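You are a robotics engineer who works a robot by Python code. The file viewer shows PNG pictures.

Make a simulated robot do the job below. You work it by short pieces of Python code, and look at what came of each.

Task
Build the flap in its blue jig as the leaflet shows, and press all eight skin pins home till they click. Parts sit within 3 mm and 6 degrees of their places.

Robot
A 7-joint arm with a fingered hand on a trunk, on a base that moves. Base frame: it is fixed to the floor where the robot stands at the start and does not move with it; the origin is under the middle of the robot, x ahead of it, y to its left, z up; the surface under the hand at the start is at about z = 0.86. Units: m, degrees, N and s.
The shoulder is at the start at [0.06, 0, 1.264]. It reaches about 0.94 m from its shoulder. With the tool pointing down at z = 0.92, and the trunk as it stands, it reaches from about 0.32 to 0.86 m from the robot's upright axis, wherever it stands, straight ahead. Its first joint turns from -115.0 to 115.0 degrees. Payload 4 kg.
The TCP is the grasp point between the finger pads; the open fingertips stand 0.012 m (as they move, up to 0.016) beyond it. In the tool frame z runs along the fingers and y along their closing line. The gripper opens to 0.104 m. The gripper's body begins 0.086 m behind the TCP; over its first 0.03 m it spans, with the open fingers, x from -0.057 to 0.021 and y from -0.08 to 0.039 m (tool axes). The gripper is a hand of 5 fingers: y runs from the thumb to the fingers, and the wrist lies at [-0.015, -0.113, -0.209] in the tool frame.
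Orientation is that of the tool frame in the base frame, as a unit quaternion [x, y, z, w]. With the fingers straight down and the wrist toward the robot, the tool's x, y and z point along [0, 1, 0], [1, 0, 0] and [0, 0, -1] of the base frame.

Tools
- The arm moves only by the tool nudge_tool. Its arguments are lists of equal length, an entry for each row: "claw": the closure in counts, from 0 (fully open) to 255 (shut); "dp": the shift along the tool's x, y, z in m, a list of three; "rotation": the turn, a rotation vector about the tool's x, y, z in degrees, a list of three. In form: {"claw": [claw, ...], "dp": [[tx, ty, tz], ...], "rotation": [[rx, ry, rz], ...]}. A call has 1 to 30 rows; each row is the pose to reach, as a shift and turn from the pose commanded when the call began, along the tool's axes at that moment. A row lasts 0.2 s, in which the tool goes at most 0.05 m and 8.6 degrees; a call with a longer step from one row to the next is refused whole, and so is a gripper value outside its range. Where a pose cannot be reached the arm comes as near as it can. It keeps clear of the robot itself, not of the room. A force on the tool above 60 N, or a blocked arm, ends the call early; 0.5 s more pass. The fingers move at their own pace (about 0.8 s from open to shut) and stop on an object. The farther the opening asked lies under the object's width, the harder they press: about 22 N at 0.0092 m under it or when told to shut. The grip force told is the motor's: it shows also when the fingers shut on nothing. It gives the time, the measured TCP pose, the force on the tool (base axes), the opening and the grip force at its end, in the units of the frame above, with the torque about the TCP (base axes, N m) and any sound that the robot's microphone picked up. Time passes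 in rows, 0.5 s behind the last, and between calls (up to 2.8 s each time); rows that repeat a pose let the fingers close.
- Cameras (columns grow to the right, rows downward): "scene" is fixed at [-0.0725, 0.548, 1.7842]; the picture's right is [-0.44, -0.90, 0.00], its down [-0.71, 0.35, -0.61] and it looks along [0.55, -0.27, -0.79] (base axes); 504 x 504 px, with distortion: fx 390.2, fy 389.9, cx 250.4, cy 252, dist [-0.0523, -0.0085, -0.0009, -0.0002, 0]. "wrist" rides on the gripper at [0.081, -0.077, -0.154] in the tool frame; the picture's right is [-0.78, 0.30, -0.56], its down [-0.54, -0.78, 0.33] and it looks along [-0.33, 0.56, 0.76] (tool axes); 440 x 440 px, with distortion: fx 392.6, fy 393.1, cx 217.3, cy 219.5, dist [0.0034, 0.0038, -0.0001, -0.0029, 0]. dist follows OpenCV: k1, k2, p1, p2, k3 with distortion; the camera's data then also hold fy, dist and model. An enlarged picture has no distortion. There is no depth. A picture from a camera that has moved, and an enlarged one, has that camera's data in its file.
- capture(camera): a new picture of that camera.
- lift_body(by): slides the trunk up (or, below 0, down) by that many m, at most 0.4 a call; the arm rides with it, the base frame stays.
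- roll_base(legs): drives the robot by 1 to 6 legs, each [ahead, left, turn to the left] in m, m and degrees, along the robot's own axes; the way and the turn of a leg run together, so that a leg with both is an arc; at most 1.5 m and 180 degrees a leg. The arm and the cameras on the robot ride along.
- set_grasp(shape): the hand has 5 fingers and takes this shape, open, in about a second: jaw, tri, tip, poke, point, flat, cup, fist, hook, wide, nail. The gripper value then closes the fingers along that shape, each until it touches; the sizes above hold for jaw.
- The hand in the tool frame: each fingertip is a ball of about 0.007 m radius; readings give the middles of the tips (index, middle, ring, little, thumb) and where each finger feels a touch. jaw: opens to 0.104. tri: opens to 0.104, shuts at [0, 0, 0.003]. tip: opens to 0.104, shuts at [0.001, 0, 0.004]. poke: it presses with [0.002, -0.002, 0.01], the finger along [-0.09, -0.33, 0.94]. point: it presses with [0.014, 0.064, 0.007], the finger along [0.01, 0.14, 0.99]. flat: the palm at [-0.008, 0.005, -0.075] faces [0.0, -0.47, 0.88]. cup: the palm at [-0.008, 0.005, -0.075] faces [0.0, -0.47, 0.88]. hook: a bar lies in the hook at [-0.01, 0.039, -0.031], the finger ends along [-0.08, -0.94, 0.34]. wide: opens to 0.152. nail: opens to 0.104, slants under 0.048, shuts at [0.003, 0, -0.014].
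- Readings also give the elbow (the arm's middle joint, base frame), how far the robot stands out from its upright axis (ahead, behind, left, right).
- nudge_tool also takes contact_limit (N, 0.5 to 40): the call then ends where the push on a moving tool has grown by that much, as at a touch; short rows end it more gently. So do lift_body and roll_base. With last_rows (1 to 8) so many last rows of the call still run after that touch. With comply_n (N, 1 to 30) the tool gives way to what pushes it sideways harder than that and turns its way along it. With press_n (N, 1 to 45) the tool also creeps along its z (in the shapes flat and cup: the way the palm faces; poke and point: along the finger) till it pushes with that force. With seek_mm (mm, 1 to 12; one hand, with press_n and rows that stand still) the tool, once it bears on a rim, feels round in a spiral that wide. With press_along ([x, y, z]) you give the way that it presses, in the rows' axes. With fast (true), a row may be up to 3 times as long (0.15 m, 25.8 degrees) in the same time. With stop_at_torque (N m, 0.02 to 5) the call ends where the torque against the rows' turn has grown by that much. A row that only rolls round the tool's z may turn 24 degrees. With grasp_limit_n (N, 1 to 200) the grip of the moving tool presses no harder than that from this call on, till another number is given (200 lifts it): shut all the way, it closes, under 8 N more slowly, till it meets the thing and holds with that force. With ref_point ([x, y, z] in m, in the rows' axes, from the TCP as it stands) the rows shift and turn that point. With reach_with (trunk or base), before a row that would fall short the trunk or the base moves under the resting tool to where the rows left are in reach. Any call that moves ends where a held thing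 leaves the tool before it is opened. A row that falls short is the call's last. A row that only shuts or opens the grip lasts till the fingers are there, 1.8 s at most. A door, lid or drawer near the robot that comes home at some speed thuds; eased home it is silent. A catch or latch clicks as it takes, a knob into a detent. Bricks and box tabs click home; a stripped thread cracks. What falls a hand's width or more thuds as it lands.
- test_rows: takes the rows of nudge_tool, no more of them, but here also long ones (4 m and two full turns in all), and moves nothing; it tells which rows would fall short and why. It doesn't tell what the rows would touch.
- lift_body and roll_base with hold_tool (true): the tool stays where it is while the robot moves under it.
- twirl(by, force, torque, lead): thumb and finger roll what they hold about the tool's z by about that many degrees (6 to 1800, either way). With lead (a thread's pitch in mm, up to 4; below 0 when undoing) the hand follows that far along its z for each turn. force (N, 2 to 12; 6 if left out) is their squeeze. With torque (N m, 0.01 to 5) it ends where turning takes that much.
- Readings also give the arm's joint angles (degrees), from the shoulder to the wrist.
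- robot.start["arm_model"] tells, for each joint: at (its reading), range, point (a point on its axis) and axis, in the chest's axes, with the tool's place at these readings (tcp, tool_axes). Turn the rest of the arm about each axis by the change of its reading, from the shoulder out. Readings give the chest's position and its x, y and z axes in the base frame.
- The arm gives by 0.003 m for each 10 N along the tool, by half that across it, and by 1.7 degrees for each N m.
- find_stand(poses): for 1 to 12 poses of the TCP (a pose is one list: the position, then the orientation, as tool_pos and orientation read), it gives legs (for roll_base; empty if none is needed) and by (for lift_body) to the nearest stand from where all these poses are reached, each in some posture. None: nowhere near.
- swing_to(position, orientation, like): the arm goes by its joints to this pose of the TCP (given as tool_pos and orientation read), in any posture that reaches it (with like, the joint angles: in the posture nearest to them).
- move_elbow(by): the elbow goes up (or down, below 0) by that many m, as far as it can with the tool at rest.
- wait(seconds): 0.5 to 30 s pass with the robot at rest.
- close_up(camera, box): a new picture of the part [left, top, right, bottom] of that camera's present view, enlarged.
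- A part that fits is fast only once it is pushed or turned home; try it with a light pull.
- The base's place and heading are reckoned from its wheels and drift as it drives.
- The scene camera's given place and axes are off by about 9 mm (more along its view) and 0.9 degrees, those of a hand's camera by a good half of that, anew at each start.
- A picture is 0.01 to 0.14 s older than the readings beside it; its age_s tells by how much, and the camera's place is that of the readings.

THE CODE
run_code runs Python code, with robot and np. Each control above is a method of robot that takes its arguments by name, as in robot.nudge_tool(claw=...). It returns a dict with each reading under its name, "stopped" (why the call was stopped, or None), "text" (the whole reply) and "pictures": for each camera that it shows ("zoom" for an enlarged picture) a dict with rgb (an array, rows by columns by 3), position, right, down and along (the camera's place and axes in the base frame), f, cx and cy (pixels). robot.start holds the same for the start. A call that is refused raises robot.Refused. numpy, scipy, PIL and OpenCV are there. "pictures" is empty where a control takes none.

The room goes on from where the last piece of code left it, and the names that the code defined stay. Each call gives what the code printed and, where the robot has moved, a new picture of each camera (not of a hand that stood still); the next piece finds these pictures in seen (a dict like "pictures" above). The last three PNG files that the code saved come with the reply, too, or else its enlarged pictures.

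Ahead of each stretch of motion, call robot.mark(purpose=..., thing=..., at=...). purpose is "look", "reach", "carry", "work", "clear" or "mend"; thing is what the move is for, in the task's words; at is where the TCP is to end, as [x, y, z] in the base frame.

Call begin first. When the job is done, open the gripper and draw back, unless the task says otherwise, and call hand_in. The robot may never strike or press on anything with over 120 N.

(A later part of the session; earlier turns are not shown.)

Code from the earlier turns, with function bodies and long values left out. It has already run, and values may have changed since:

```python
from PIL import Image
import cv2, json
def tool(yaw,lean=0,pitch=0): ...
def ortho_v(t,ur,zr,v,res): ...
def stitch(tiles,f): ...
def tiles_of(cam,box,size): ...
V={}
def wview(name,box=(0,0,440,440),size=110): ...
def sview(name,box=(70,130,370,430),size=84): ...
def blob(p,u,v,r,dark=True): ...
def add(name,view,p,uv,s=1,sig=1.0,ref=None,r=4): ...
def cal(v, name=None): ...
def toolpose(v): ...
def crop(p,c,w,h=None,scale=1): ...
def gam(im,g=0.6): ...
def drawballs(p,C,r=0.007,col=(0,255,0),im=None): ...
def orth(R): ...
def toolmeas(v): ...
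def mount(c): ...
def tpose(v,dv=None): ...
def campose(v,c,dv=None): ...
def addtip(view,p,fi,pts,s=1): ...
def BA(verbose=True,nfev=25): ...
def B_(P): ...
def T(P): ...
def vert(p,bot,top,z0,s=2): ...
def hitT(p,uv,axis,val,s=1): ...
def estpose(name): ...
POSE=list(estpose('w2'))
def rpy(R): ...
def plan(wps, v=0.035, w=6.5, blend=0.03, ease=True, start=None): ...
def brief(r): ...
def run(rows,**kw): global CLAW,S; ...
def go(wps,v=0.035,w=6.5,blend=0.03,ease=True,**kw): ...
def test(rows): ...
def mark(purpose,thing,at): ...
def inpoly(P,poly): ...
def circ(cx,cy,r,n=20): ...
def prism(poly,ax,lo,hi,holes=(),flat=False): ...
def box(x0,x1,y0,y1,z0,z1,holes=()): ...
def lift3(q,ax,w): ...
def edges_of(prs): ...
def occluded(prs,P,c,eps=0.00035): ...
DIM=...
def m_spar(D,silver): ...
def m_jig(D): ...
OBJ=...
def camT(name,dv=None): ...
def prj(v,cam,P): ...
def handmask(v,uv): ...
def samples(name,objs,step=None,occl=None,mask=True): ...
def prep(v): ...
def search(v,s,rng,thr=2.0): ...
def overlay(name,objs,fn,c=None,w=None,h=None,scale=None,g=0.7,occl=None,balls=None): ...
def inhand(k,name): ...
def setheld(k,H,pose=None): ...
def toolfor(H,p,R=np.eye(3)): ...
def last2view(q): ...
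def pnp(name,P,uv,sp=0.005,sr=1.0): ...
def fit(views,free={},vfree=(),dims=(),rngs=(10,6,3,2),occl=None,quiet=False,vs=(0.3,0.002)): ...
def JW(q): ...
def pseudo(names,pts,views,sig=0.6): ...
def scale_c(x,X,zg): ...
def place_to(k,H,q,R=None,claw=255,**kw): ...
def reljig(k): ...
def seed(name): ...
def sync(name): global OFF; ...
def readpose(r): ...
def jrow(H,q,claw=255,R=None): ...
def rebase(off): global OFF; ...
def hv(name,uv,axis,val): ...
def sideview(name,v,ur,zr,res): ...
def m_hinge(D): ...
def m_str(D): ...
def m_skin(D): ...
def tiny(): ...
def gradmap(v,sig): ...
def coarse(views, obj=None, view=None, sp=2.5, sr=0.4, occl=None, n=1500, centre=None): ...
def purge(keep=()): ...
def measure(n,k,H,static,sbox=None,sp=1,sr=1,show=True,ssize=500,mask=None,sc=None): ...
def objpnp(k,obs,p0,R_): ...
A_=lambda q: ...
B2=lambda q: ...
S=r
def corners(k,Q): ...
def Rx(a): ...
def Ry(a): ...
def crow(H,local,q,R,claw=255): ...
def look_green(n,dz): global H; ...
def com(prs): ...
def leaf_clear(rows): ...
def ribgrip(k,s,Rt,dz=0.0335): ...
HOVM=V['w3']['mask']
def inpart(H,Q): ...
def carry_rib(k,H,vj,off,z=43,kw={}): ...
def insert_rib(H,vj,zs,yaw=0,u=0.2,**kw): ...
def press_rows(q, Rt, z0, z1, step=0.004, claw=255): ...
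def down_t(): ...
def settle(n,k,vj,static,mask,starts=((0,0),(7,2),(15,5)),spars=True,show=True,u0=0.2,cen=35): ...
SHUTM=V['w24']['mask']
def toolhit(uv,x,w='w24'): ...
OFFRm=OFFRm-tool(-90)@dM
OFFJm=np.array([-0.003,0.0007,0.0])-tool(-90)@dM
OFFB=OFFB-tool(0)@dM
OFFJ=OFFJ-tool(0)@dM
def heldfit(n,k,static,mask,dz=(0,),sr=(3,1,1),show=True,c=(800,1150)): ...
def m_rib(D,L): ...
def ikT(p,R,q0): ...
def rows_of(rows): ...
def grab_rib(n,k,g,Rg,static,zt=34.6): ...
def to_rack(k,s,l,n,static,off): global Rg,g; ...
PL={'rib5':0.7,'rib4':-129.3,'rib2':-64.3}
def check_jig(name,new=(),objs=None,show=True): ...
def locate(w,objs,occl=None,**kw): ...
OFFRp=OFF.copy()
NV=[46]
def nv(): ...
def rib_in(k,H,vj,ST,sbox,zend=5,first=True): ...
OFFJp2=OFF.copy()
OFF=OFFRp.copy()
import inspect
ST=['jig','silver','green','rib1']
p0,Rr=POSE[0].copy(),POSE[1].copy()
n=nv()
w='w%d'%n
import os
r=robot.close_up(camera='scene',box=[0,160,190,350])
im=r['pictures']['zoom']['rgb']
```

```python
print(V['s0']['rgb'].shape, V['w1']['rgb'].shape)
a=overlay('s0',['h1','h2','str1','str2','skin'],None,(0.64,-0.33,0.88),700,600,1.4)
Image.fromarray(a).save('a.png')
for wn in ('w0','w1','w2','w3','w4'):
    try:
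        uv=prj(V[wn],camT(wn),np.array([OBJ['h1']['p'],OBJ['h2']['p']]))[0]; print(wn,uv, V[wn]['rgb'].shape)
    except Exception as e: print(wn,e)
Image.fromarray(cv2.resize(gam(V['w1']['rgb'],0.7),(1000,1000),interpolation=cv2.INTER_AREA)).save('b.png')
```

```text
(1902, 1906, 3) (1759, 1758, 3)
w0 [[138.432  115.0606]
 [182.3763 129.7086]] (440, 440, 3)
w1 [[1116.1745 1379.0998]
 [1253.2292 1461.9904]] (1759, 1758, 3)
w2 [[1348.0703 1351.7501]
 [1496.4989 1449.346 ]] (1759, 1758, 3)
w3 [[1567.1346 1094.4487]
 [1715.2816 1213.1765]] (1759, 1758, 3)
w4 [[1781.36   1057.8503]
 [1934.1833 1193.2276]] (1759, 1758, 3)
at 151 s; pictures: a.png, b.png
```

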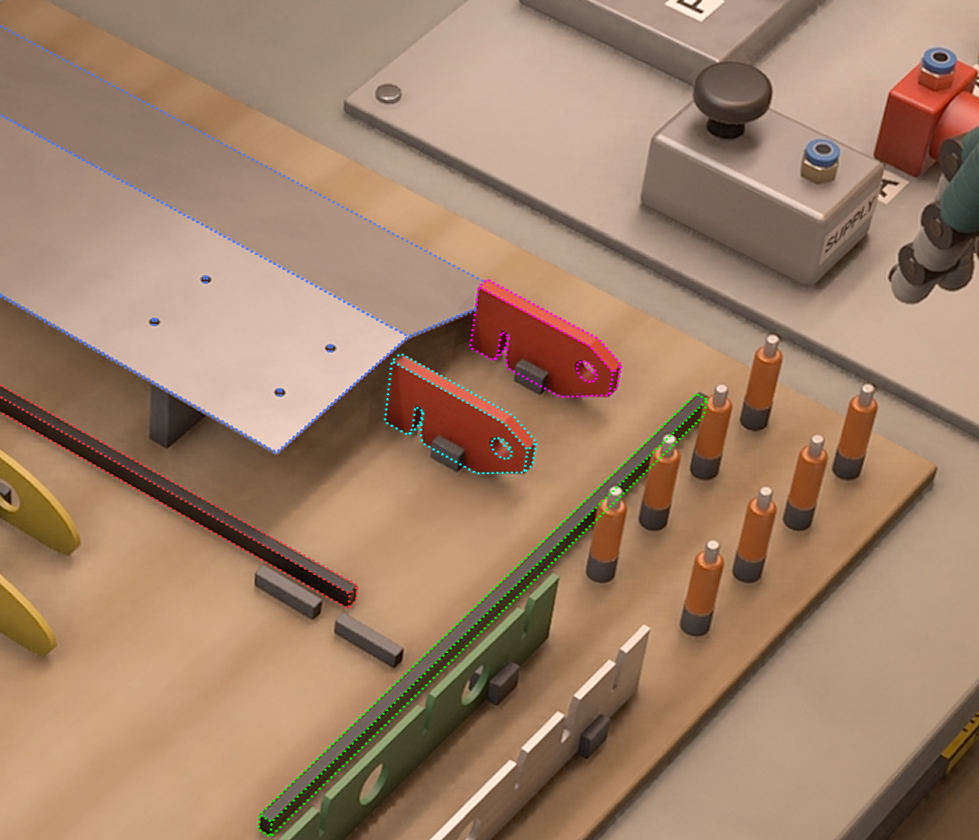

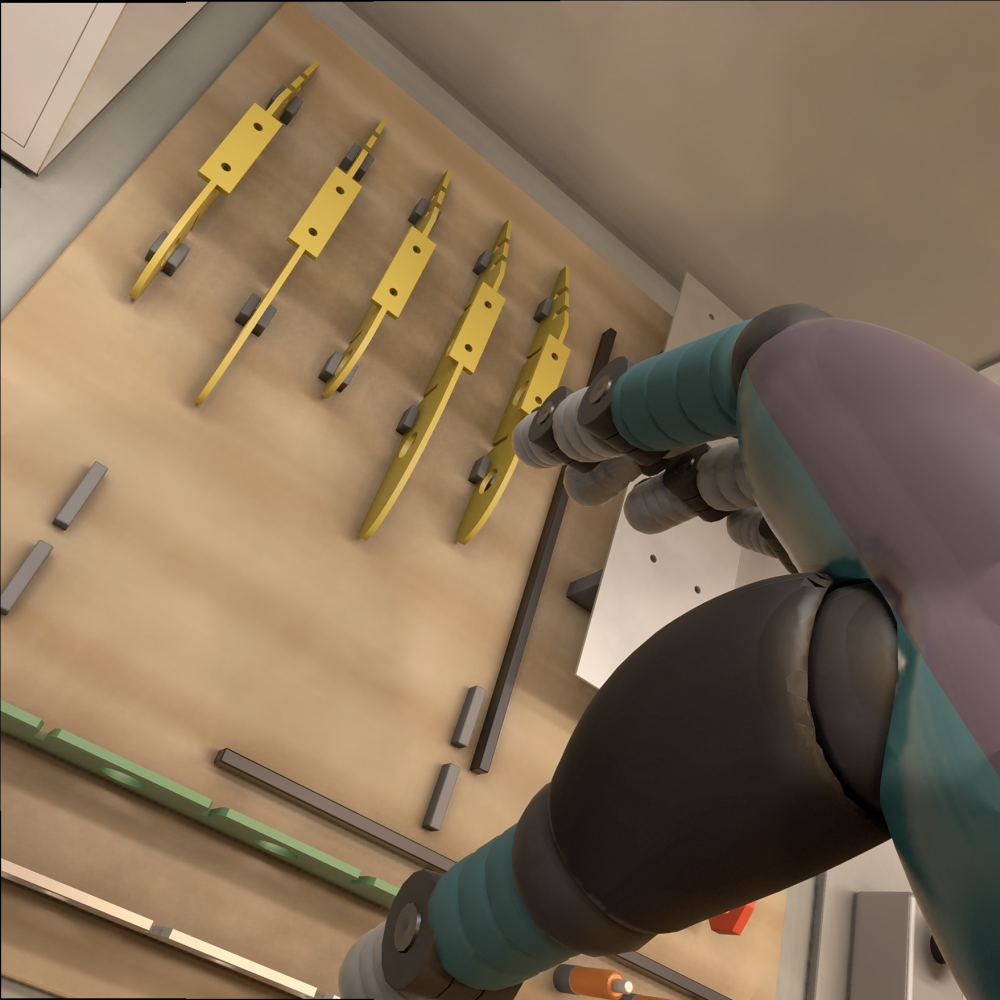

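```python
def hgrip(k,Rg,s=-19,z=26):
    o=OBJ[k]; tip=o['p']+o['R']@np.array([s,0,z])/1000; return tip-Rg@np.array([0,0,0.0035])
q0=S['joint angles'] if 'joint angles' in S else S.get('joint_angles'); print(q0, [k for k in S])
for l in (0,10,15,20,25):
    Rg=Ry(-l)@Rx(1)@tool(88)
    print('lean',l)
    for nm,p in (('h1',hgrip('h1',Rg)),('h2',hgrip('h2',Rg)),('jL',JW((-19,98,30))),('jR',JW((-19,-97,30)))):
        rows=[(POSE[0]+[0,0,0.03],POSE[1],195),(p+[0,0,0.06],Rg,195),(p,Rg,195)]
        t=robot.test_rows(**rows_of(rows))['text'].split('\n')[0]
        try: q=ikT(p,Rg,q0)
        except Exception as e: q=e
        print('  ',nm,t[:150],q)
```

```text
[-42.8, 50.9, 5.1, 86.6, -62.8, -0.1, -0.3] ['stopped', 'text', 'clock', 'tool_pos', 'orientation', 'force', 'torque', 'opening', 'grip_force', 'shape', 'fingertips', 'touch', 'joint angles', 'elbow', "joints allow a turn about the tool's z of", 'trunk travel left (down, up)', 'robot x, y, heading', 'stands out', 'chest position', 'chest axes', 'pictures']
lean 0
   h1 every row is in reach (array([  27.9834,   77.093 ,  -29.9122,   43.8343, -123.6907,  -94.988 ,   36.6655]), np.float64(0.009277263149174937), np.float64(0.0020113735129397184))
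   h2 every row is in reach (array([  38.577 ,   86.2669,  -23.361 ,   20.8897, -129.6689, -102.4202,   43.7125]), np.float64(0.0019049984290439733), np.float64(0.0010831966207560492))
   jL every row is in reach (array([ -3.7556,  69.6621,  54.7369,  84.7527, -40.6835,  23.9842, -31.4689]), np.float64(0.0002902425670327608), np.float64(0.0002540849898996234))
   jR every row is in reach (array([ -14.3481,   45.4573,    1.9657,  104.0742, -113.8757,  -38.4766,   50.4752]), np.float64(0.017114061312008065), np.float64(0.0030514421108906718))
lean 10
   h1 every row is in reach (array([  28.2554,   72.287 ,  -28.3412,   54.7002, -119.8231,  -88.1424,   24.6179]), np.float64(0.012655406580938978), np.float64(0.002432380610298917))
   h2 every row is in reach (array([  39.5751,   78.1005,  -16.6356,   37.7137, -131.6129,  -91.7513,   31.095 ]), np.float64(0.012399669360932244), np.float64(0.002466813806657236))
   jL every row is in reach (array([ -9.0856,  62.0448,  45.351 ,  91.3862, -52.1499,  11.427 , -18.1865]), np.float64(0.0003363279305055078), np.float64(0.0002897196673018421))
   jR every row is in reach (array([-22.0823,  42.9509,  -5.732 , 111.0276, -92.4574, -36.3355,  27.7486]), np.float64(0.0002692301510845102), np.float64(0.00018022920395457142))
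lean 15
   h1 every row is in reach (array([  29.0213,   70.3842,  -27.0154,   59.1705, -117.8062,  -85.2839,   18.6219]), np.float64(0.0031015139306496257), np.float64(0.0007696766266847782))
   h2 every row is in reach (array([  39.4757,   75.8549,  -17.9308,   43.4615, -127.4707,  -88.7681,   24.471 ]), np.float64(0.0035289604416044182), np.float64(0.000957335332666819))
   jL every row is in reach (array([-37.7195,  50.1843,   4.847 ,  94.3731, -87.6881, -15.999 ,  38.7246]), np.float64(0.0046873446652882355), np.float64(0.001066123151719819))
   jR every row is in reach (array([-18.7916,  41.9877,  -0.8193, 114.2591, -83.2295, -31.9786,  14.6772]), np.float64(0.0002129488359003759), np.float64(0.00012690414487360585))
lean 20
   h1 every row is in reach (array([  31.368 ,   68.2887,  -22.9522,   63.125 , -117.8026,  -81.7036,   13.1318]), np.float64(0.0011424079124644913), np.float64(0.0004252356509619754))
   h2 every row is in reach (array([  40.5154,   73.908 ,  -16.4985,   48.2778, -125.5163,  -85.7415,   18.4546]), np.float64(0.007315738311384179), np.float64(0.0014814482723116554))
   jL every row is in reach (array([-34.5993,  50.0382,  10.7694,  97.1171, -59.6675, -11.174 ,   5.7301]), np.float64(4.750296093029495e-05), np.float64(3.261960301205005e-05))
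   jR every row is in reach (array([-18.4165,  41.5838,   0.6015, 117.2918, -70.8446, -31.1325,  -0.2029]), np.float64(0.00015691465332350922), np.float64(7.15238882412173e-05))
lean 25
   h1 every row is in reach (array([  31.28  ,   67.6694,  -24.2229,   66.6103, -113.0047,  -81.051 ,    6.3052]), np.float64(0.0007730702409375141), np.float64(0.000332886240978639))
   h2 every row is in reach (array([  41.5108,   72.5182,  -15.6731,   52.3683, -122.7439,  -83.5155,   12.2695]), np.float64(0.00659976021627862), np.float64(0.0013109019710628395))
   jL every row is in reach (array([-45.9414,  49.2122,  -2.2452,  99.6023, -45.2608, -18.0963,  -3.1627]), np.float64(0.00019745266662391151), np.float64(0.0001557842948842165))
   jR every row is in reach (array([-22.4356,  41.665 ,  -2.9342, 120.095 , -58.7512, -34.5464, -12.6728]), np.float64(0.00020513878805719242), np.float64(0.0001228896615261454))
at 151 s; pictures: scene, wrist
```

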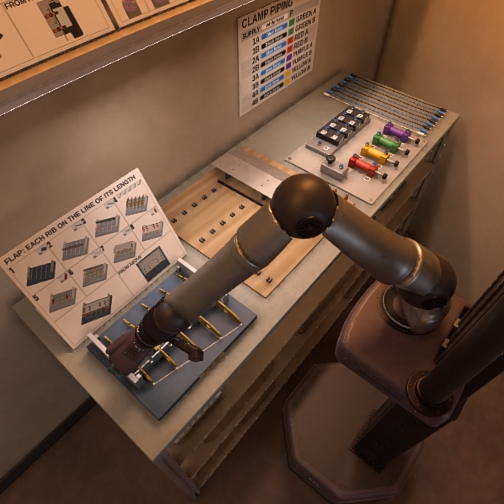

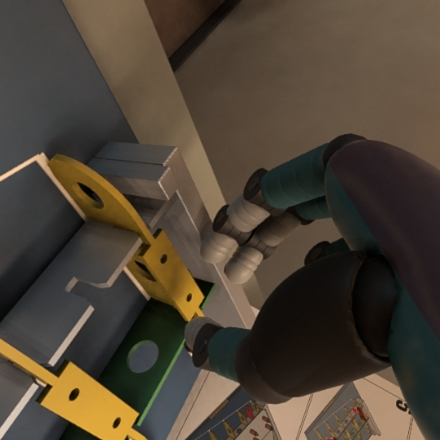

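```python
print(OFFB,OFFRm,OFFRp,OFFJ,OFFJm,OFFJp2,OFF)
Rg=Ry(-16)@Rx(1)@tool(88); g=hgrip('h1',Rg)
p0,Rr=POSE[0].copy(),POSE[1].copy()
mark('reach','first hinge',g)
rebase(OFFRp); p0=POSE[0].copy()
rows=plan([(p0+[0,-0.003,0.022],Rr,197,0.018),(np.array([p0[0]+0.003,p0[1]-0.05,0.968]),Rr,195),((0.635,0.15,0.968),Rg,195),((g[0]-0.004,g[1]+0.05,0.955),Rg,195),(g+[0,0,0.027],Rg,195,0.025)],v=0.044,blend=0.05)
print(len(rows),leaf_clear(rows)); t=robot.test_rows(**rows_of(rows))['text']; print(t.split('\n')[0])
if t.startswith('every'):
    run(rows); w='w%d'%nv(); wview(w); V[w]['mask']=HOVM; seed(w)
    overlay(w,['h1','h2','skin','str1'],'a.png',scale=0.5)
```

```text
[ 0.0006 -0.0015 -0.0019] [ 0.0001  0.0004 -0.0027] [-0.0015  0.0024 -0.0022] [-0.0037 -0.0003 -0.0014] [-0.0041 -0.0004 -0.0022] [-0.0044  0.0007 -0.0016] [-0.0046  0.001  -0.0017]
21 0.142
every row is in reach
t 157.1 | stopped: None | read-est mm [-0.5 -0.1  5.7] deg [-0.38  0.1   0.02] | at [ 0.6449 -0.3163  0.923 ] | F [ 0.1 -0.   0.1] M [-0.    0.04  0.  ] | open 0.0234 grip 0.0
    fingertips: [[0.009, 0.0187, 0.0043], [-0.0089, 0.0197, 0.0039], [-0.0249, -0.0075, -0.0554], [-0.0357, -0.009, -0.0612], [0.0007, -0.0196, 0.0029]] | joint angles: [72.4, 88.7, 80.0, 60.8, -42.5, 78.3, -113.7] | joints allow a turn about the tool's z of: [360.0, -80.0]
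at 157 s; pictures: scene, wrist, a.png
```

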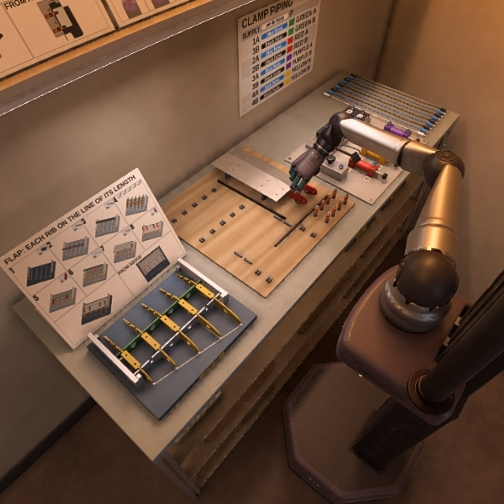

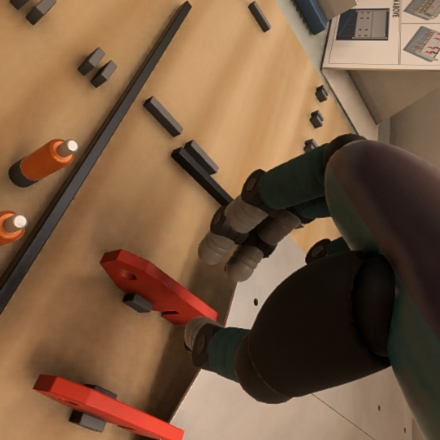

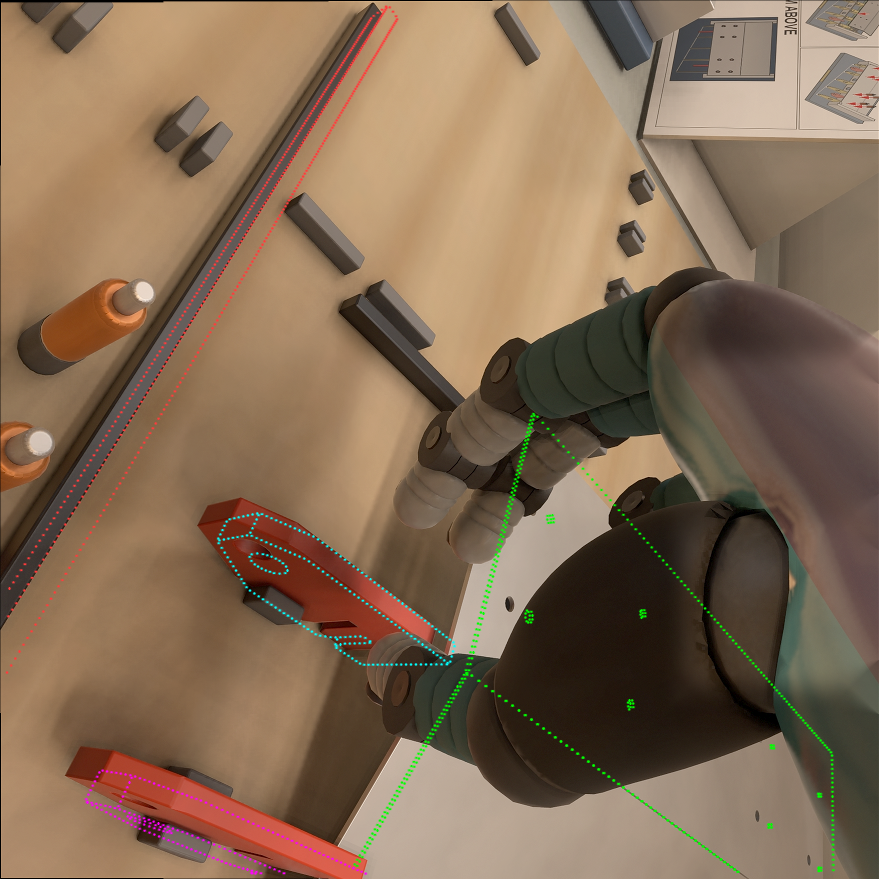

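```python
check_jig('s61',['rib3'])
SB=['h1','h2','skin','str1','str2']
locate(w,SB,sp=5); 
overlay(w,SB,'a.png',scale=0.5)
```

```text
0.96 silver rel jig [ 0.19  0.3  -0.5 ] [-0.05 -0.58 -0.02]
0.97 green rel jig [70.54  0.71 -0.47] [-0.02 -0.54  0.  ]
0.83 rib5 rel jig [0.04 1.49 0.09] [2.63 0.   0.31]
0.83 rib4 rel jig [  -0.09 -128.97    0.25] [ 0.82 -0.07  0.02]
0.84 rib2 rel jig [  0.01 -64.93   0.13] [ 0.03 -0.02  0.84]
0.79 rib1 rel jig [ 0.02 65.08  0.08] [-0.55  0.08 -0.06]
0.77 rib3 rel jig [ -0.11 131.1    0.06] [ 1.65 -0.04  0.33]
w61/h1 112/200 1.04  w61/h2 180/221 0.57  w61/skin 108/181 0.69  w61/str1 454/494 0.40  w61/str2 49/67 0.46
w61 corr [ 3.1 -0.5 -3.1] [ 0.36 -0.32  0.03] sd [0.06 0.05 0.1 ]
 score 0.89 tool vs plan mm [ 3.99 -3.26  4.94] deg [ 0.11 -0.26 -0.03]
at 157 s; pictures: b.png, a.png
```

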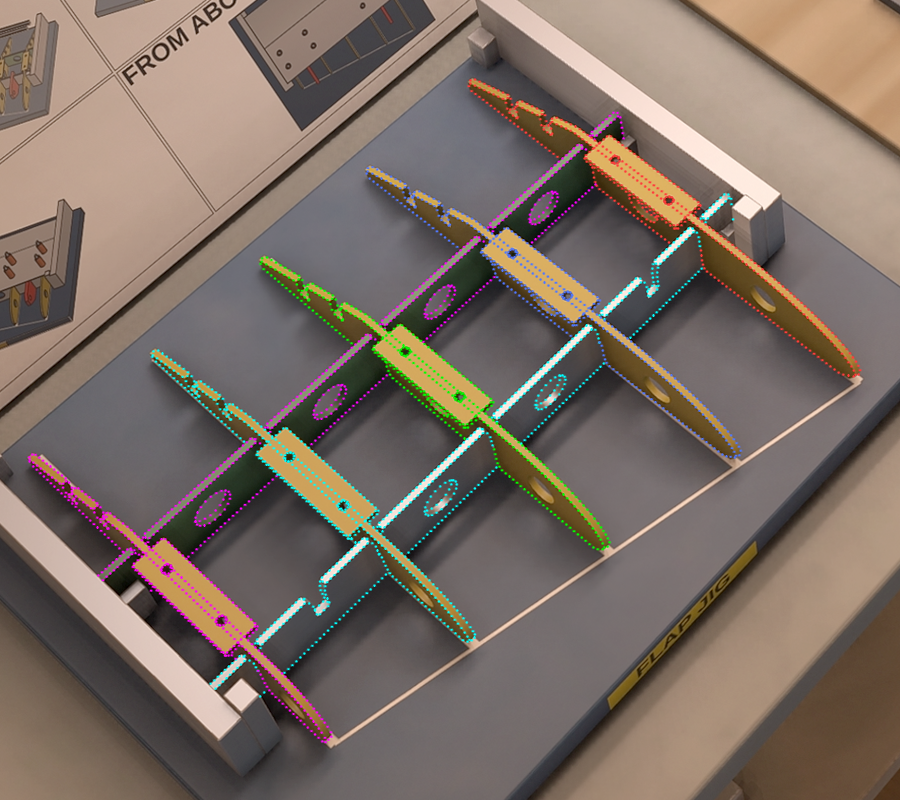

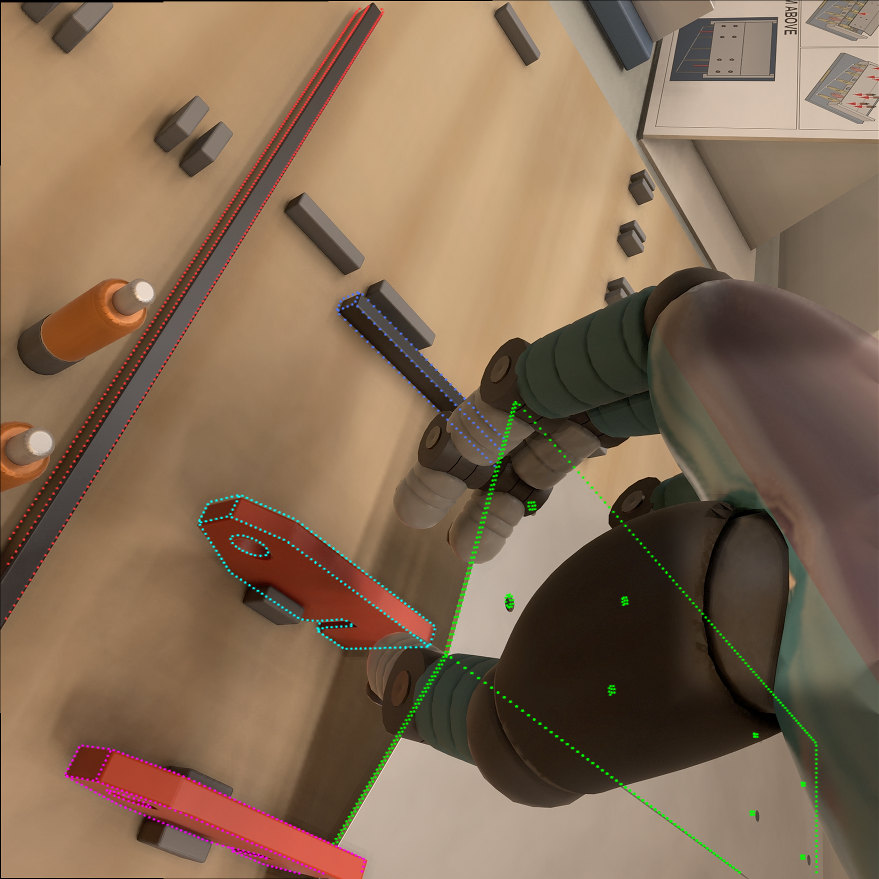

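```python
locate(w,['h1','h2','skin','str2'],sp=5); sync(w); OFFH=OFF.copy(); print(OFF)
w61=w
Image.fromarray(np.hstack([overlay(w,['str1'],None,(200,950),400,500,1.5),overlay(w,['str1'],None,(650,200),400,500,1.5)])).save('b.png')
r=go([(g+[0,0,0.016],Rg,195),(g,Rg,195)],v=0.011,blend=0.01)
w='w%d'%nv(); wview(w); V[w]['mask']=HOVM; locate(w,['h1','h2','skin','str2'],sp=1)
fit({w:['h1']},free={'h1':(0.7,0.4)},rngs=(4,3,2)); H=inhand('h1',w); sync(w)
print('tips',inpart(H,S['fingertips']))
overlay(w,['h1','h2','skin','str2'],'a.png',scale=0.5)
```

```text
w61/h1 126/199 0.83  w61/h2 208/220 0.37  w61/skin 113/180 0.41  w61/str2 48/65 0.77
w61 corr [ 2.3 -0.5 -2.6] [ 0.2  -0.37 -0.06] sd [0.11 0.07 0.12]
 score 0.87 tool vs plan mm [ 3.24 -3.28  5.46] deg [-0.06 -0.31 -0.11]
[ 0.0023 -0.0005 -0.0026]
t 158.6 | stopped: None | read-est mm [ 0.2  0.5 -1.6] deg [-0.38  0.1   0.02] | at [ 0.6449 -0.3163  0.896 ] | F [-0.1  0.4  0.7] M [-0.    0.01 -0.03] | open 0.0234 grip 0.0
    fingertips: [[0.009, 0.0187, 0.0043], [-0.0089, 0.0197, 0.0039], [-0.0249, -0.0075, -0.0554], [-0.0357, -0.009, -0.0612], [0.0007, -0.0196, 0.0029]] | joint angles: [72.6, 91.2, 78.0, 61.5, -43.4, 75.6, -115.3] | joints allow a turn about the tool's z of: [360.0, -80.0]
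w62/h1 91/166 0.99  w62/h2 127/137 0.38  w62/skin 72/99 0.49  w62/str2 30/48 0.97
w62 corr [ 2.1 -0.2 -3. ] [ 0.25 -0.37 -0.11] sd [0.11 0.08 0.11]
 score 0.83 tool vs plan mm [ 0.2   1.05 -1.29] deg [-0.04 -0.32 -0.13]
w62/h1 114/166 0.54
h1 p [ 665.1  -316.27  866.74] rot [ 0.05 -0.04  0.2 ] sd [0.4  0.25 0.45] [0.28 0.3  0.19]
tips [array([-26.7,  20.2,  21.8]), array([-9.6, 20.5, 27.2]), array([-11.8,  -8.2,  87.9]), array([ -3.2, -10.2,  96.4]), array([-20.5, -18.4,  24.5])]
at 159 s; pictures: scene, wrist, b.png, a.png
```

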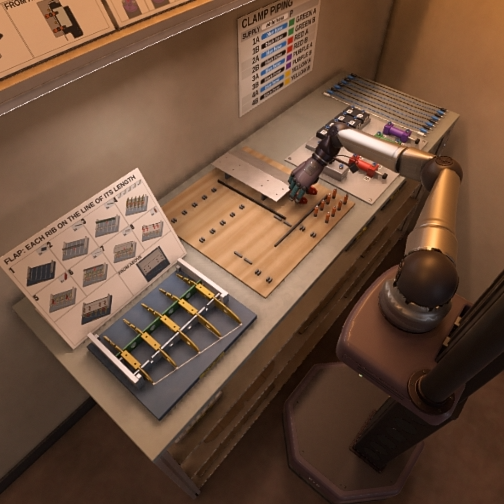

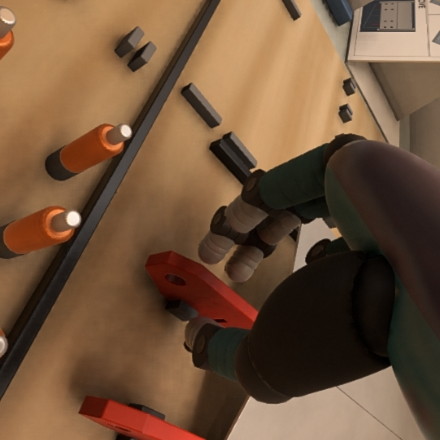

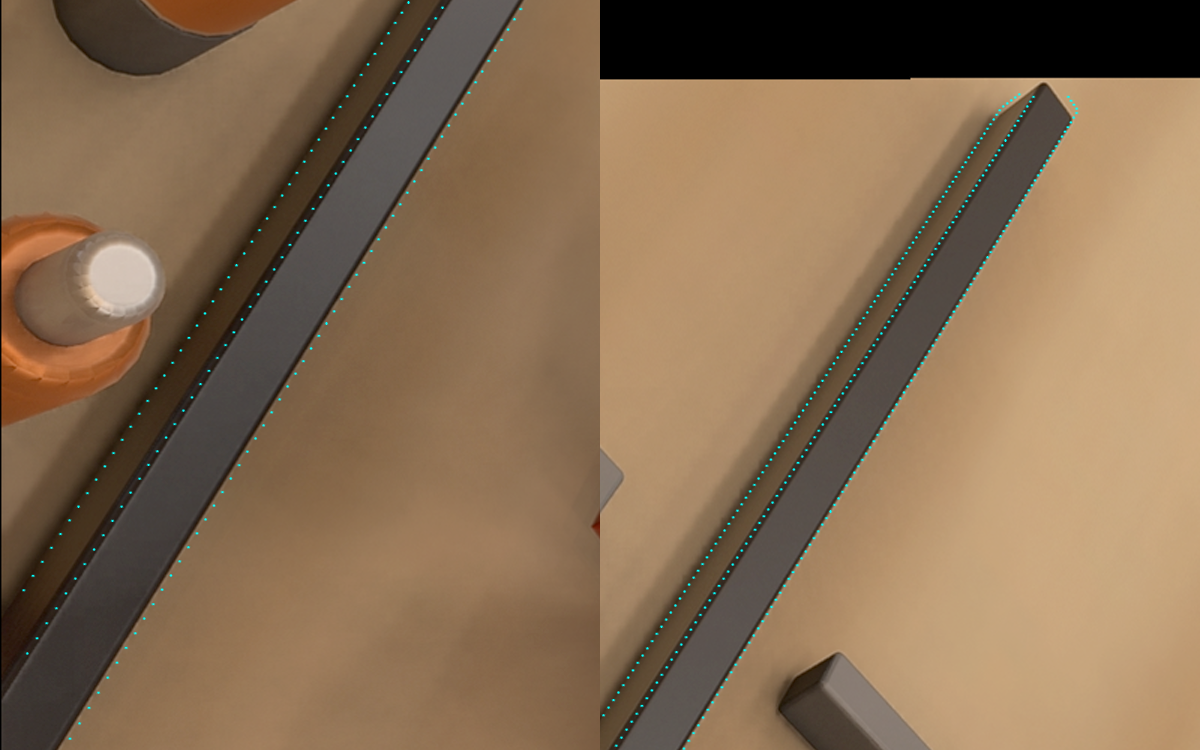

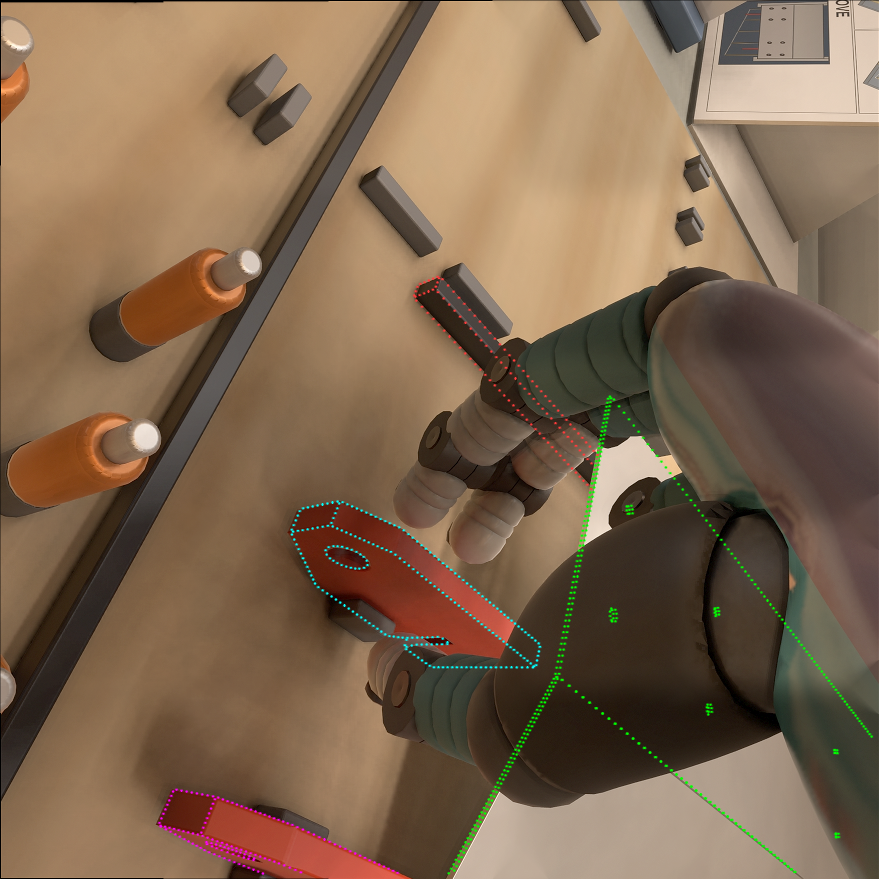

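```python
a=POSE[0]+np.array([-1.7,-0.9,1.0])/1000
r=run([(a,POSE[1],205),(a,POSE[1],255)],grasp_limit_n=8)
H=heldfit(nv(),'h1',['h2','skin','str2','str1'],SHUTM,dz=(0,),c=(800,1150))
print(OBJ['h1']['p'])
```

```text
t 160.6 | stopped: None | read-est mm [ 0.8 -0.3 -1.7] deg [-0.13  0.37  0.18] | at [ 0.6434 -0.3162  0.8957] | F [-0.1  0.  -0.1] M [0.03 0.01 0.03] | open 0.0031 grip 8.1
    fingertips: [[0.009, 0.0077, 0.0042], [-0.0089, 0.0075, 0.0041], [-0.0243, -0.0082, -0.0616], [-0.0359, -0.0076, -0.0673], [-0.0008, -0.0084, 0.003]] | touch: [[0.0093, 0.0014, 0.0044], [-0.0093, 0.0029, 0.003], -, -, [0.0001, -0.0033, 0.0036]] | joint angles: [72.9, 91.1, 78.0, 61.7, -43.3, 75.7, -115.3] | joints allow a turn about the tool's z of: [360.0, -80.0]
w63/h2 112/140 0.48  w63/skin 75/138 0.45  w63/str2 47/63 0.76  w63/str1 490/548 0.45
w63 corr [ 2.4  0.2 -2.8] [ 0.23 -0.34  0.01] sd [0.05 0.05 0.12]
 score 0.86 tool vs plan mm [ 0.64  0.31 -0.9 ] deg [0.12 0.01 0.09]
  start 0 0.46 [ 0.2348 -0.7962  1.5634] [-0.4 -0.1 -0.1]
tips [array([-28.4,   9.1,  20.3]), array([-11.3,   8.3,  25.3]), array([-15.2,  -9.6,  92.1]), array([ -5.7,  -9.6, 100.8]), array([-19.8,  -7.3,  23.6])] touch [array([-28.9,   2.9,  19.8]), array([-11.3,   3.6,  26.3]), None, None, array([-20.4,  -2.2,  22.9])]
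[ 0.6653 -0.3171  0.8683]
at 161 s; pictures: scene, wrist, a.png
```

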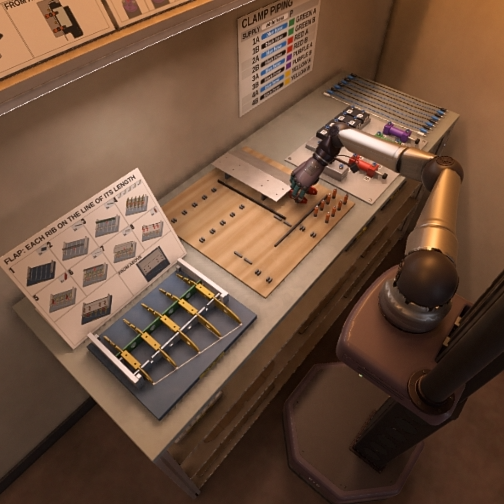

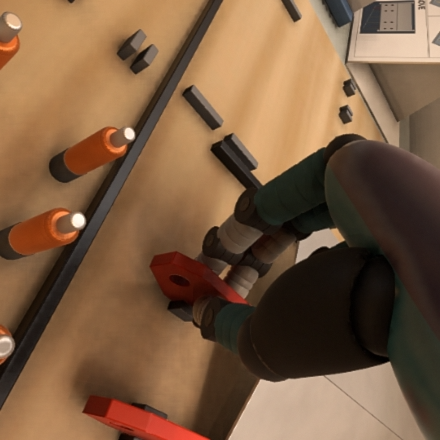

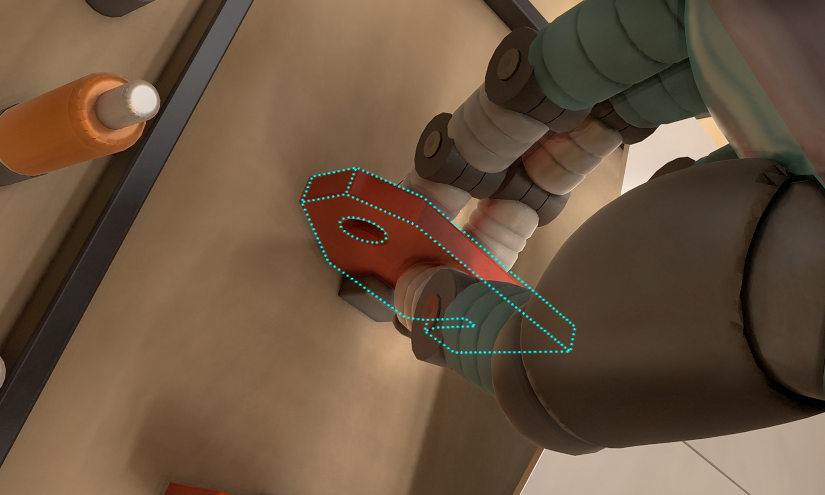

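```python
OBJ['h1']['p']=np.array([0.6652,-0.3168,0.8673]); H=inhand('h1',w63:=f'w{NV[0]}')
def carry_hinge(k,H,vj,off,name,z=45):
    pj,Rj=toolfor(H,JW((0.2,vj,z)),OBJ['jig']['R']); mark('carry',name,toolfor(H,JW((0.2,vj,0)))[0])
    rebase(off); p0,Rr=POSE[0].copy(),POSE[1].copy(); zt=pj[2]+0.018
    rows=plan([(p0+[-0.008,0,0.003],Rr,255,0.008),(p0+[-0.012,0,0.045],Rr,255,0.018),(np.array([p0[0]-0.025,p0[1]+0.06,zt-0.01]),Rj,255,0.035),(np.array([pj[0]+0.01,0.05,zt]),Rj,255),(np.array([pj[0],pj[1]-0.03,zt-0.003]),Rj,255),(pj,Rj,255,0.022)],v=0.042,blend=0.03)
    print(len(rows),'rows, leaflet',leaf_clear(rows),[((x[0]-p0)*1000).round(1) for x in rows[:4]]); t=robot.test_rows(**rows_of(rows))['text']; print(t.split('\n')[0])
    if not t.startswith('every'): print(t); return None
    return run(rows)
r=carry_hinge('h1',H,97.9,OFFJp2,'first hinge')
ST=['jig','silver','green','rib1','rib3']
H=measure(nv(),'h1',H,ST,(100,300,220,420),mask=SHUTM,sp=1.5,sr=1.5)
print(corners('h1',[(0,0,0),(0,0,18),(-53,0,20)]),'tips',inpart(H,S['fingertips']))
```

```text
23 rows, leaflet 0.206 [array([-3.8, -0. ,  1.4]), array([-8.8, -0. , 10.9]), array([-10.5,  -0. ,  29. ]), array([-13. ,   5. ,  45.9])]
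every row is in reach
t 166.5 | stopped: None | read-est mm [-1.4  1.  -3.6] deg [-0.16  0.56 -0.04] | at [0.5569 0.4016 0.9531] | F [-0.5  0.5 -0.4] M [ 0.01  0.   -0.02] | open 0.0009 grip 8.4
    fingertips: [[0.0077, 0.0072, 0.0046], [-0.0086, 0.0087, 0.0046], [-0.0254, -0.0039, -0.0658], [-0.0369, -0.0052, -0.0705], [-0.0001, -0.0075, 0.0027]] | touch: [[0.0082, 0.0037, 0.0038], [-0.0085, 0.0035, 0.0033], -, -, [-0.0002, -0.0029, 0.0027]] | joint angles: [-13.3, 52.2, 39.2, 95.7, -47.7, 6.6, -17.5] | joints allow a turn about the tool's z of: [80.0, -160.0]
w64/jig 134/190 0.62  w64/silver 189/224 0.68  w64/green 109/131 0.51  w64/rib1 343/416 0.45  w64/rib3 65/77 1.00
w64 corr [-3.8  0.7 -1.2] [-0.1   0.22  0.03] sd [0.08 0.08 0.12]
 score 0.8 tool vs plan mm [-1.04  1.2  -3.62] deg [-0.27  0.77 -0.03]
 held score 0.72
w64/h1 77/112 0.34  w64/jig 134/189 0.61  w64/silver 184/219 0.69  w64/green 109/132 0.49  w64/rib1 342/416 0.44  w64/rib3 63/75 0.98  s64/h1 36/168 0.65
h1 p [575.72 400.51 923.08] rot [-0.26  2.27 -0.64] sd [0.37 0.26 0.43] [0.51 0.44 0.46]
w64 corr [-3.8  0.7 -1.2] [-0.11  0.22  0.03] sd [0.08 0.08 0.12]
h1 rel jig [-1.92 97.53 42.58] [-0.32  2.02 -0.64]
in hand [-0.0124 -0.0025  0.0306] [ 12.1445  15.0576 -87.9868]
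[array([-1.92, 97.53, 42.58]), array([-1.29, 97.63, 60.57]), array([-54.18,  98.24,  64.44])] tips [array([-26.7,   9.5,  19.2]), array([-11.2,  10.5,  24.1]), array([-16.4,  -4.5,  95.8]), array([ -6.9,  -6.3, 103.7]), array([-20.1,  -5.5,  22.8])]
at 167 s; pictures: scene, wrist, a.png
```

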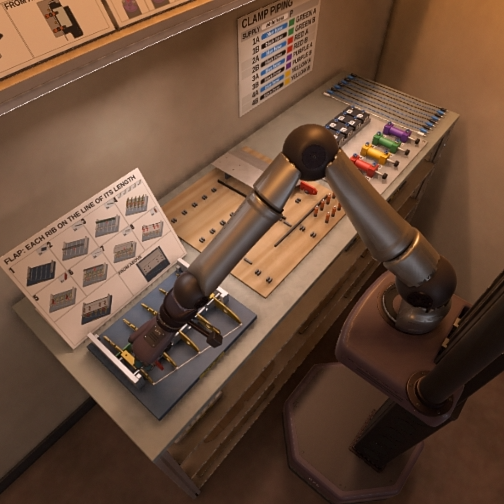

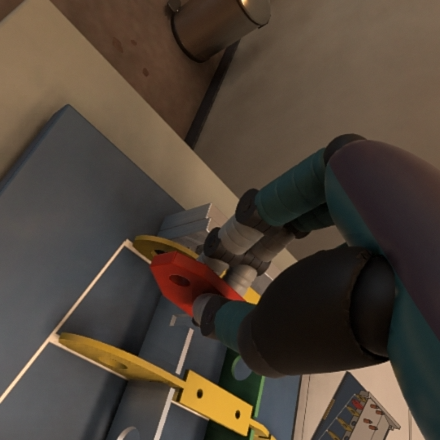

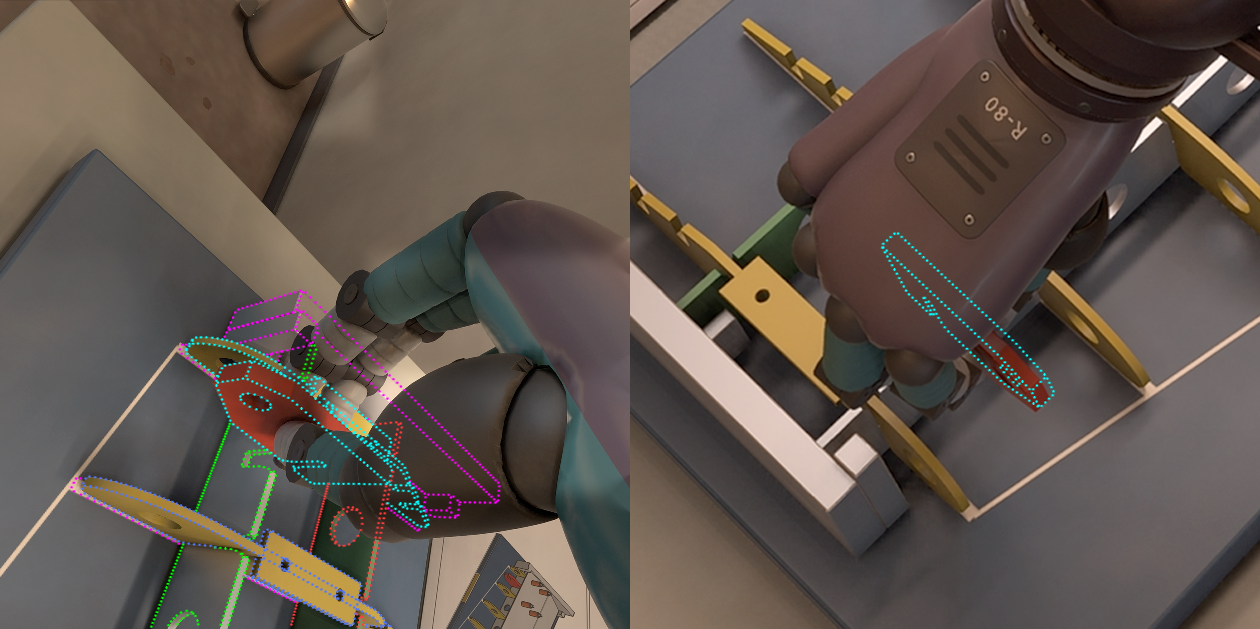

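```python
def tipmid(H):
    t=np.array(inpart(H,S['fingertips'])[:2]+[inpart(H,S['fingertips'])[4]]); return ((t[0,1]+t[1,1])/2+t[2,1])/2
def pinfit(k,w,s=None,static=(),target=0.0):
    # slide the held plate along the wrist camera's ray till its mid-plane lies between the tips, then refit
    cam=camT(w)[0]
    for it in range(3):
        H=inhand(k,w); e=(tipmid(H)-target)/1000; c=OBJ[k]['p']+OBJ[k]['R']@np.array([-0.035,0,0.024]); d=(c-cam)/np.linalg.norm(c-cam)
        OBJ[k]['p']=OBJ[k]['p']+d*e/(d@OBJ[k]['R'][:,1])
        vw={w:[k]}
        if s: vw[s]=[k]
        fit(vw,free={k:((1,0.1,1),(0.5,1.5,0.5))},rngs=(4,3,2),occl=list(static),quiet=it<2)
    H=inhand(k,w); reljig(k); print('tips',inpart(H,S['fingertips'])); return H
w='w64'; s='s64'
a1=overlay(w,['h1'],None,(760,1130),500,500,1.2); b1=overlay(s,['h1'],None,OBJ['h1']['p']+[-0.04,0,0.02],150,150,4)
H=pinfit('h1',w,s,ST)
a2=overlay(w,['h1'],None,(760,1130),500,500,1.2); b2=overlay(s,['h1'],None,OBJ['h1']['p']+[-0.04,0,0.02],150,150,4)
Image.fromarray(np.vstack([np.hstack([a1,b1]),np.hstack([a2,b2])])).save('a.png')
```

```text
w64/h1 77/113 0.67  s64/h1 28/168 0.45
h1 p [578.05 402.67 918.32] rot [-0.29  3.16 -0.71] sd [0.33 0.09 0.31] [0.35 0.43 0.27]
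h1 rel jig [ 0.43 99.7  37.82] [-0.35  2.91 -0.71]
tips [array([-29.6,   7.2,  23.4]), array([-14.1,   8.3,  28.5]), array([-20.4,  -6.8, 100.2]), array([-11. ,  -8.5, 108.2]), array([-23. ,  -7.7,  27.1])]
at 167 s; pictures: a.png
```

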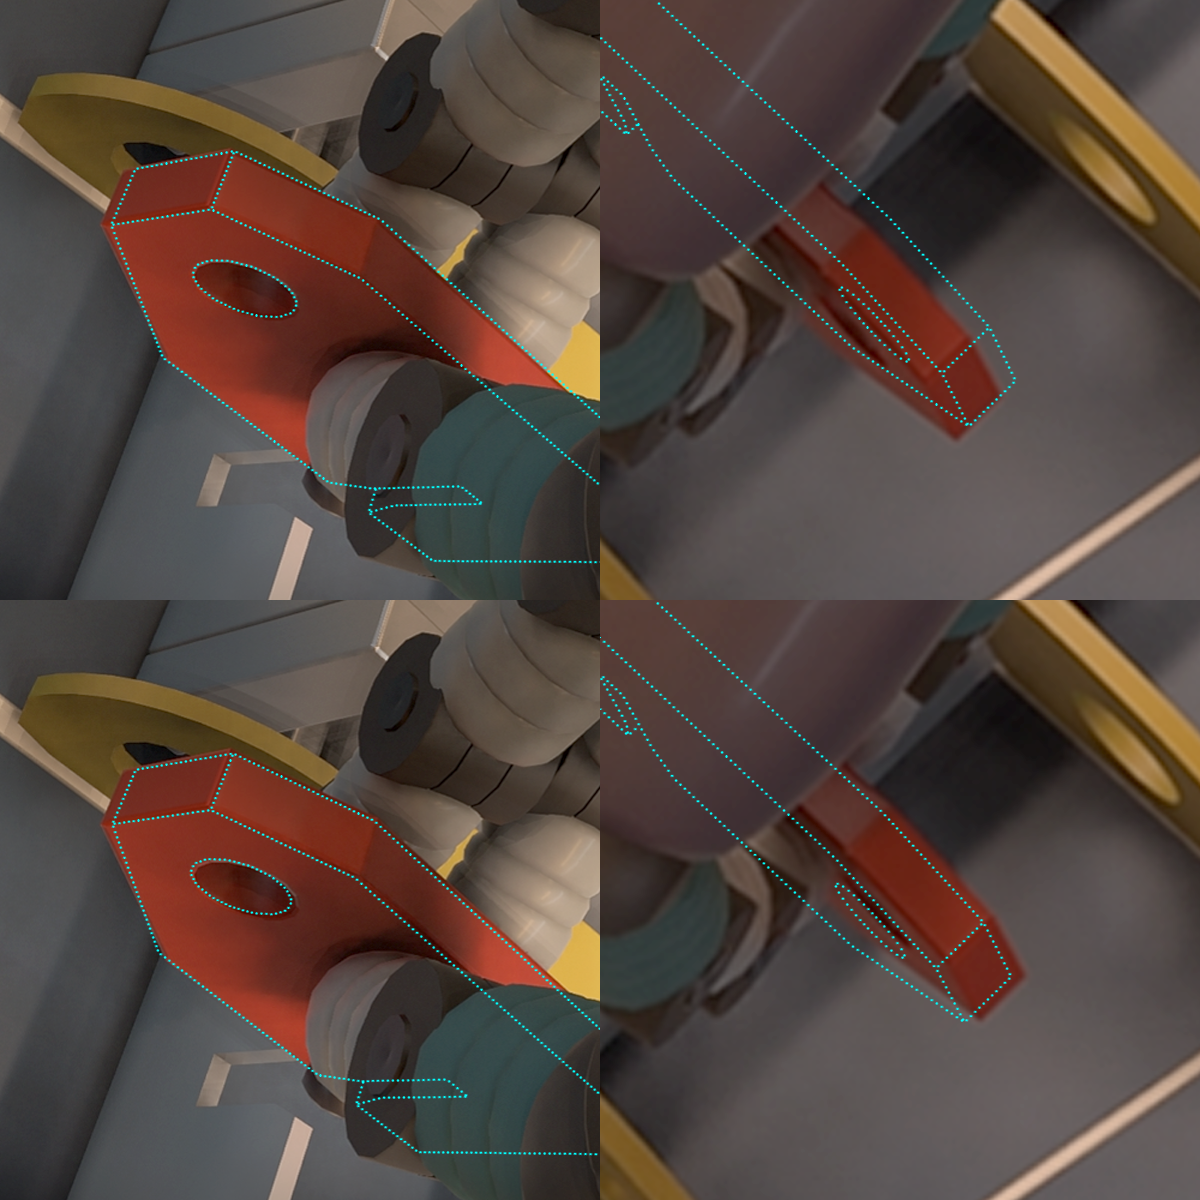

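```python
DIM.update(ha=-31.,hz0=14.5,hz1=27.3,hc=-40.5,hhu=-41.,hhz=20.5,hhr=5.)
def m_hinge(D):
    H=D['hH']; n=D['hn']
    q=[(D['ha'],0),(-3.6,0),(-2,5),(-2,17.8),(2,17.8),(2,5),(3.6,0),(D['hb'],0),(D['hb'],H),(D['hc'],H),(n,D['hz1']),(n,D['hz0'])]
    return [prism(q,1,-D['hT'],D['hT'],[circ(D['hhu'],D['hhz'],D['hhr'],14)])]
held=(OBJ['h1']['p'].copy(),OBJ['h1']['R'].copy())
for k in('h1','h2'): OBJ[k]['fn']=m_hinge
OBJ['h1s']=dict(fn=m_hinge,p=np.array([0.665,-0.3163,0.8666]),R=np.eye(3))
OBJ['h1']['p']=JW((-0.3,99.05,39.3))
for it in range(2):
    fit({'w61':['h1s','h2','skin','str1','str2'],'w62':['h1s','h2','skin','str1','str2'],'s0':['h1s','h2'],'w64':['h1'],'s64':['h1']},free={'h1s':((1,1,0.2),0.2),'h2':((1,1,0.2),0.2),'h1':(1,1)},vfree=['w61','w62'],dims=['hn','ha','hz0','hz1','hc','hhu','hhz','hhr','hH','hT','hb'],rngs=(8,5,3,2),vs=(0.6,0.005))
reljig('h1'); H=inhand('h1','w64'); print(inpart(H,S['fingertips']),tipmid(H))
a2=overlay(w,['h1'],None,(760,1130),500,500,1.2); b2=overlay(s,['h1'],None,OBJ['h1']['p']+[-0.04,0,0.02],150,150,4)
a1=overlay('w61',['h1s'],None,(640,1160),600,600,1.0); b1=overlay('s0',['h1s','h2'],None,(0.645,-0.345,0.885),200,200,3)
Image.fromarray(np.vstack([np.hstack([a1,b1]),np.hstack([a2,b2])])).save('a.png')
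```

```text
Traceback (most recent call last):
  File "code110", line 11, in <module>
    fit({'w61':['h1s','h2','skin','str1','str2'],'w62':['h1s','h2','skin','str1','str2'],'s0':['h1s','h2'],'w64':['h1'],'s64':['h1']},free={'h1s':((1,1,0.2),0.2),'h2':((1,1,0.2),0.2),'h1':(1,1)},vfree=['w61','w62'],dims=['hn','ha','hz0','hz1','hc','hhu','hhz','hhr','hH','hT','hb'],rngs=(8,5,3,2),vs=(0.6,0.005))
    ~~~^^^^^^^^^^^^^^^^^^^^^^^^^^^^^^^^^^^^^^^^^^^^^^^^^^^^^^^^^^^^^^^^^^^^^^^^^^^^^^^^^^^^^^^^^^^^^^^^^^^^^^^^^^^^^^^^^^^^^^^^^^^^^^^^^^^^^^^^^^^^^^^^^^^^^^^^^^^^^^^^^^^^^^^^^^^^^^^^^^^^^^^^^^^^^^^^^^^^^^^^^^^^^^^^^^^^^^^^^^^^^^^^^^^^^^^^^^^^^^^^^^^^^^^^^^^^^^^^^^^^^^^^^^^^^^^^^^^^^^^^^^^^^^^^^^^^^^^^^^^^^^^^^
  File "code25", line 34, in fit
    r0=np.concatenate(res(x)); J=np.array([(np.concatenate(res(x+1e-5*e))-r0)/1e-5 for e in np.eye(len(x))]).T if it in(0,2) else J
                      ~~~^^^
  File "code25", line 30, in res
    P=(E[k][ei,0]*(1-t)+E[k][ei,1]*t)@OBJ[k]['R'].T+OBJ[k]['p']; r.append(((prj(V[w],cams[w],P)[0]-tg)*n).sum(1))
       ~~~~^^^^^^
IndexError: index 60 is out of bounds for axis 0 with size 60
at 167 s; pictures: none, as the robot has not moved
```

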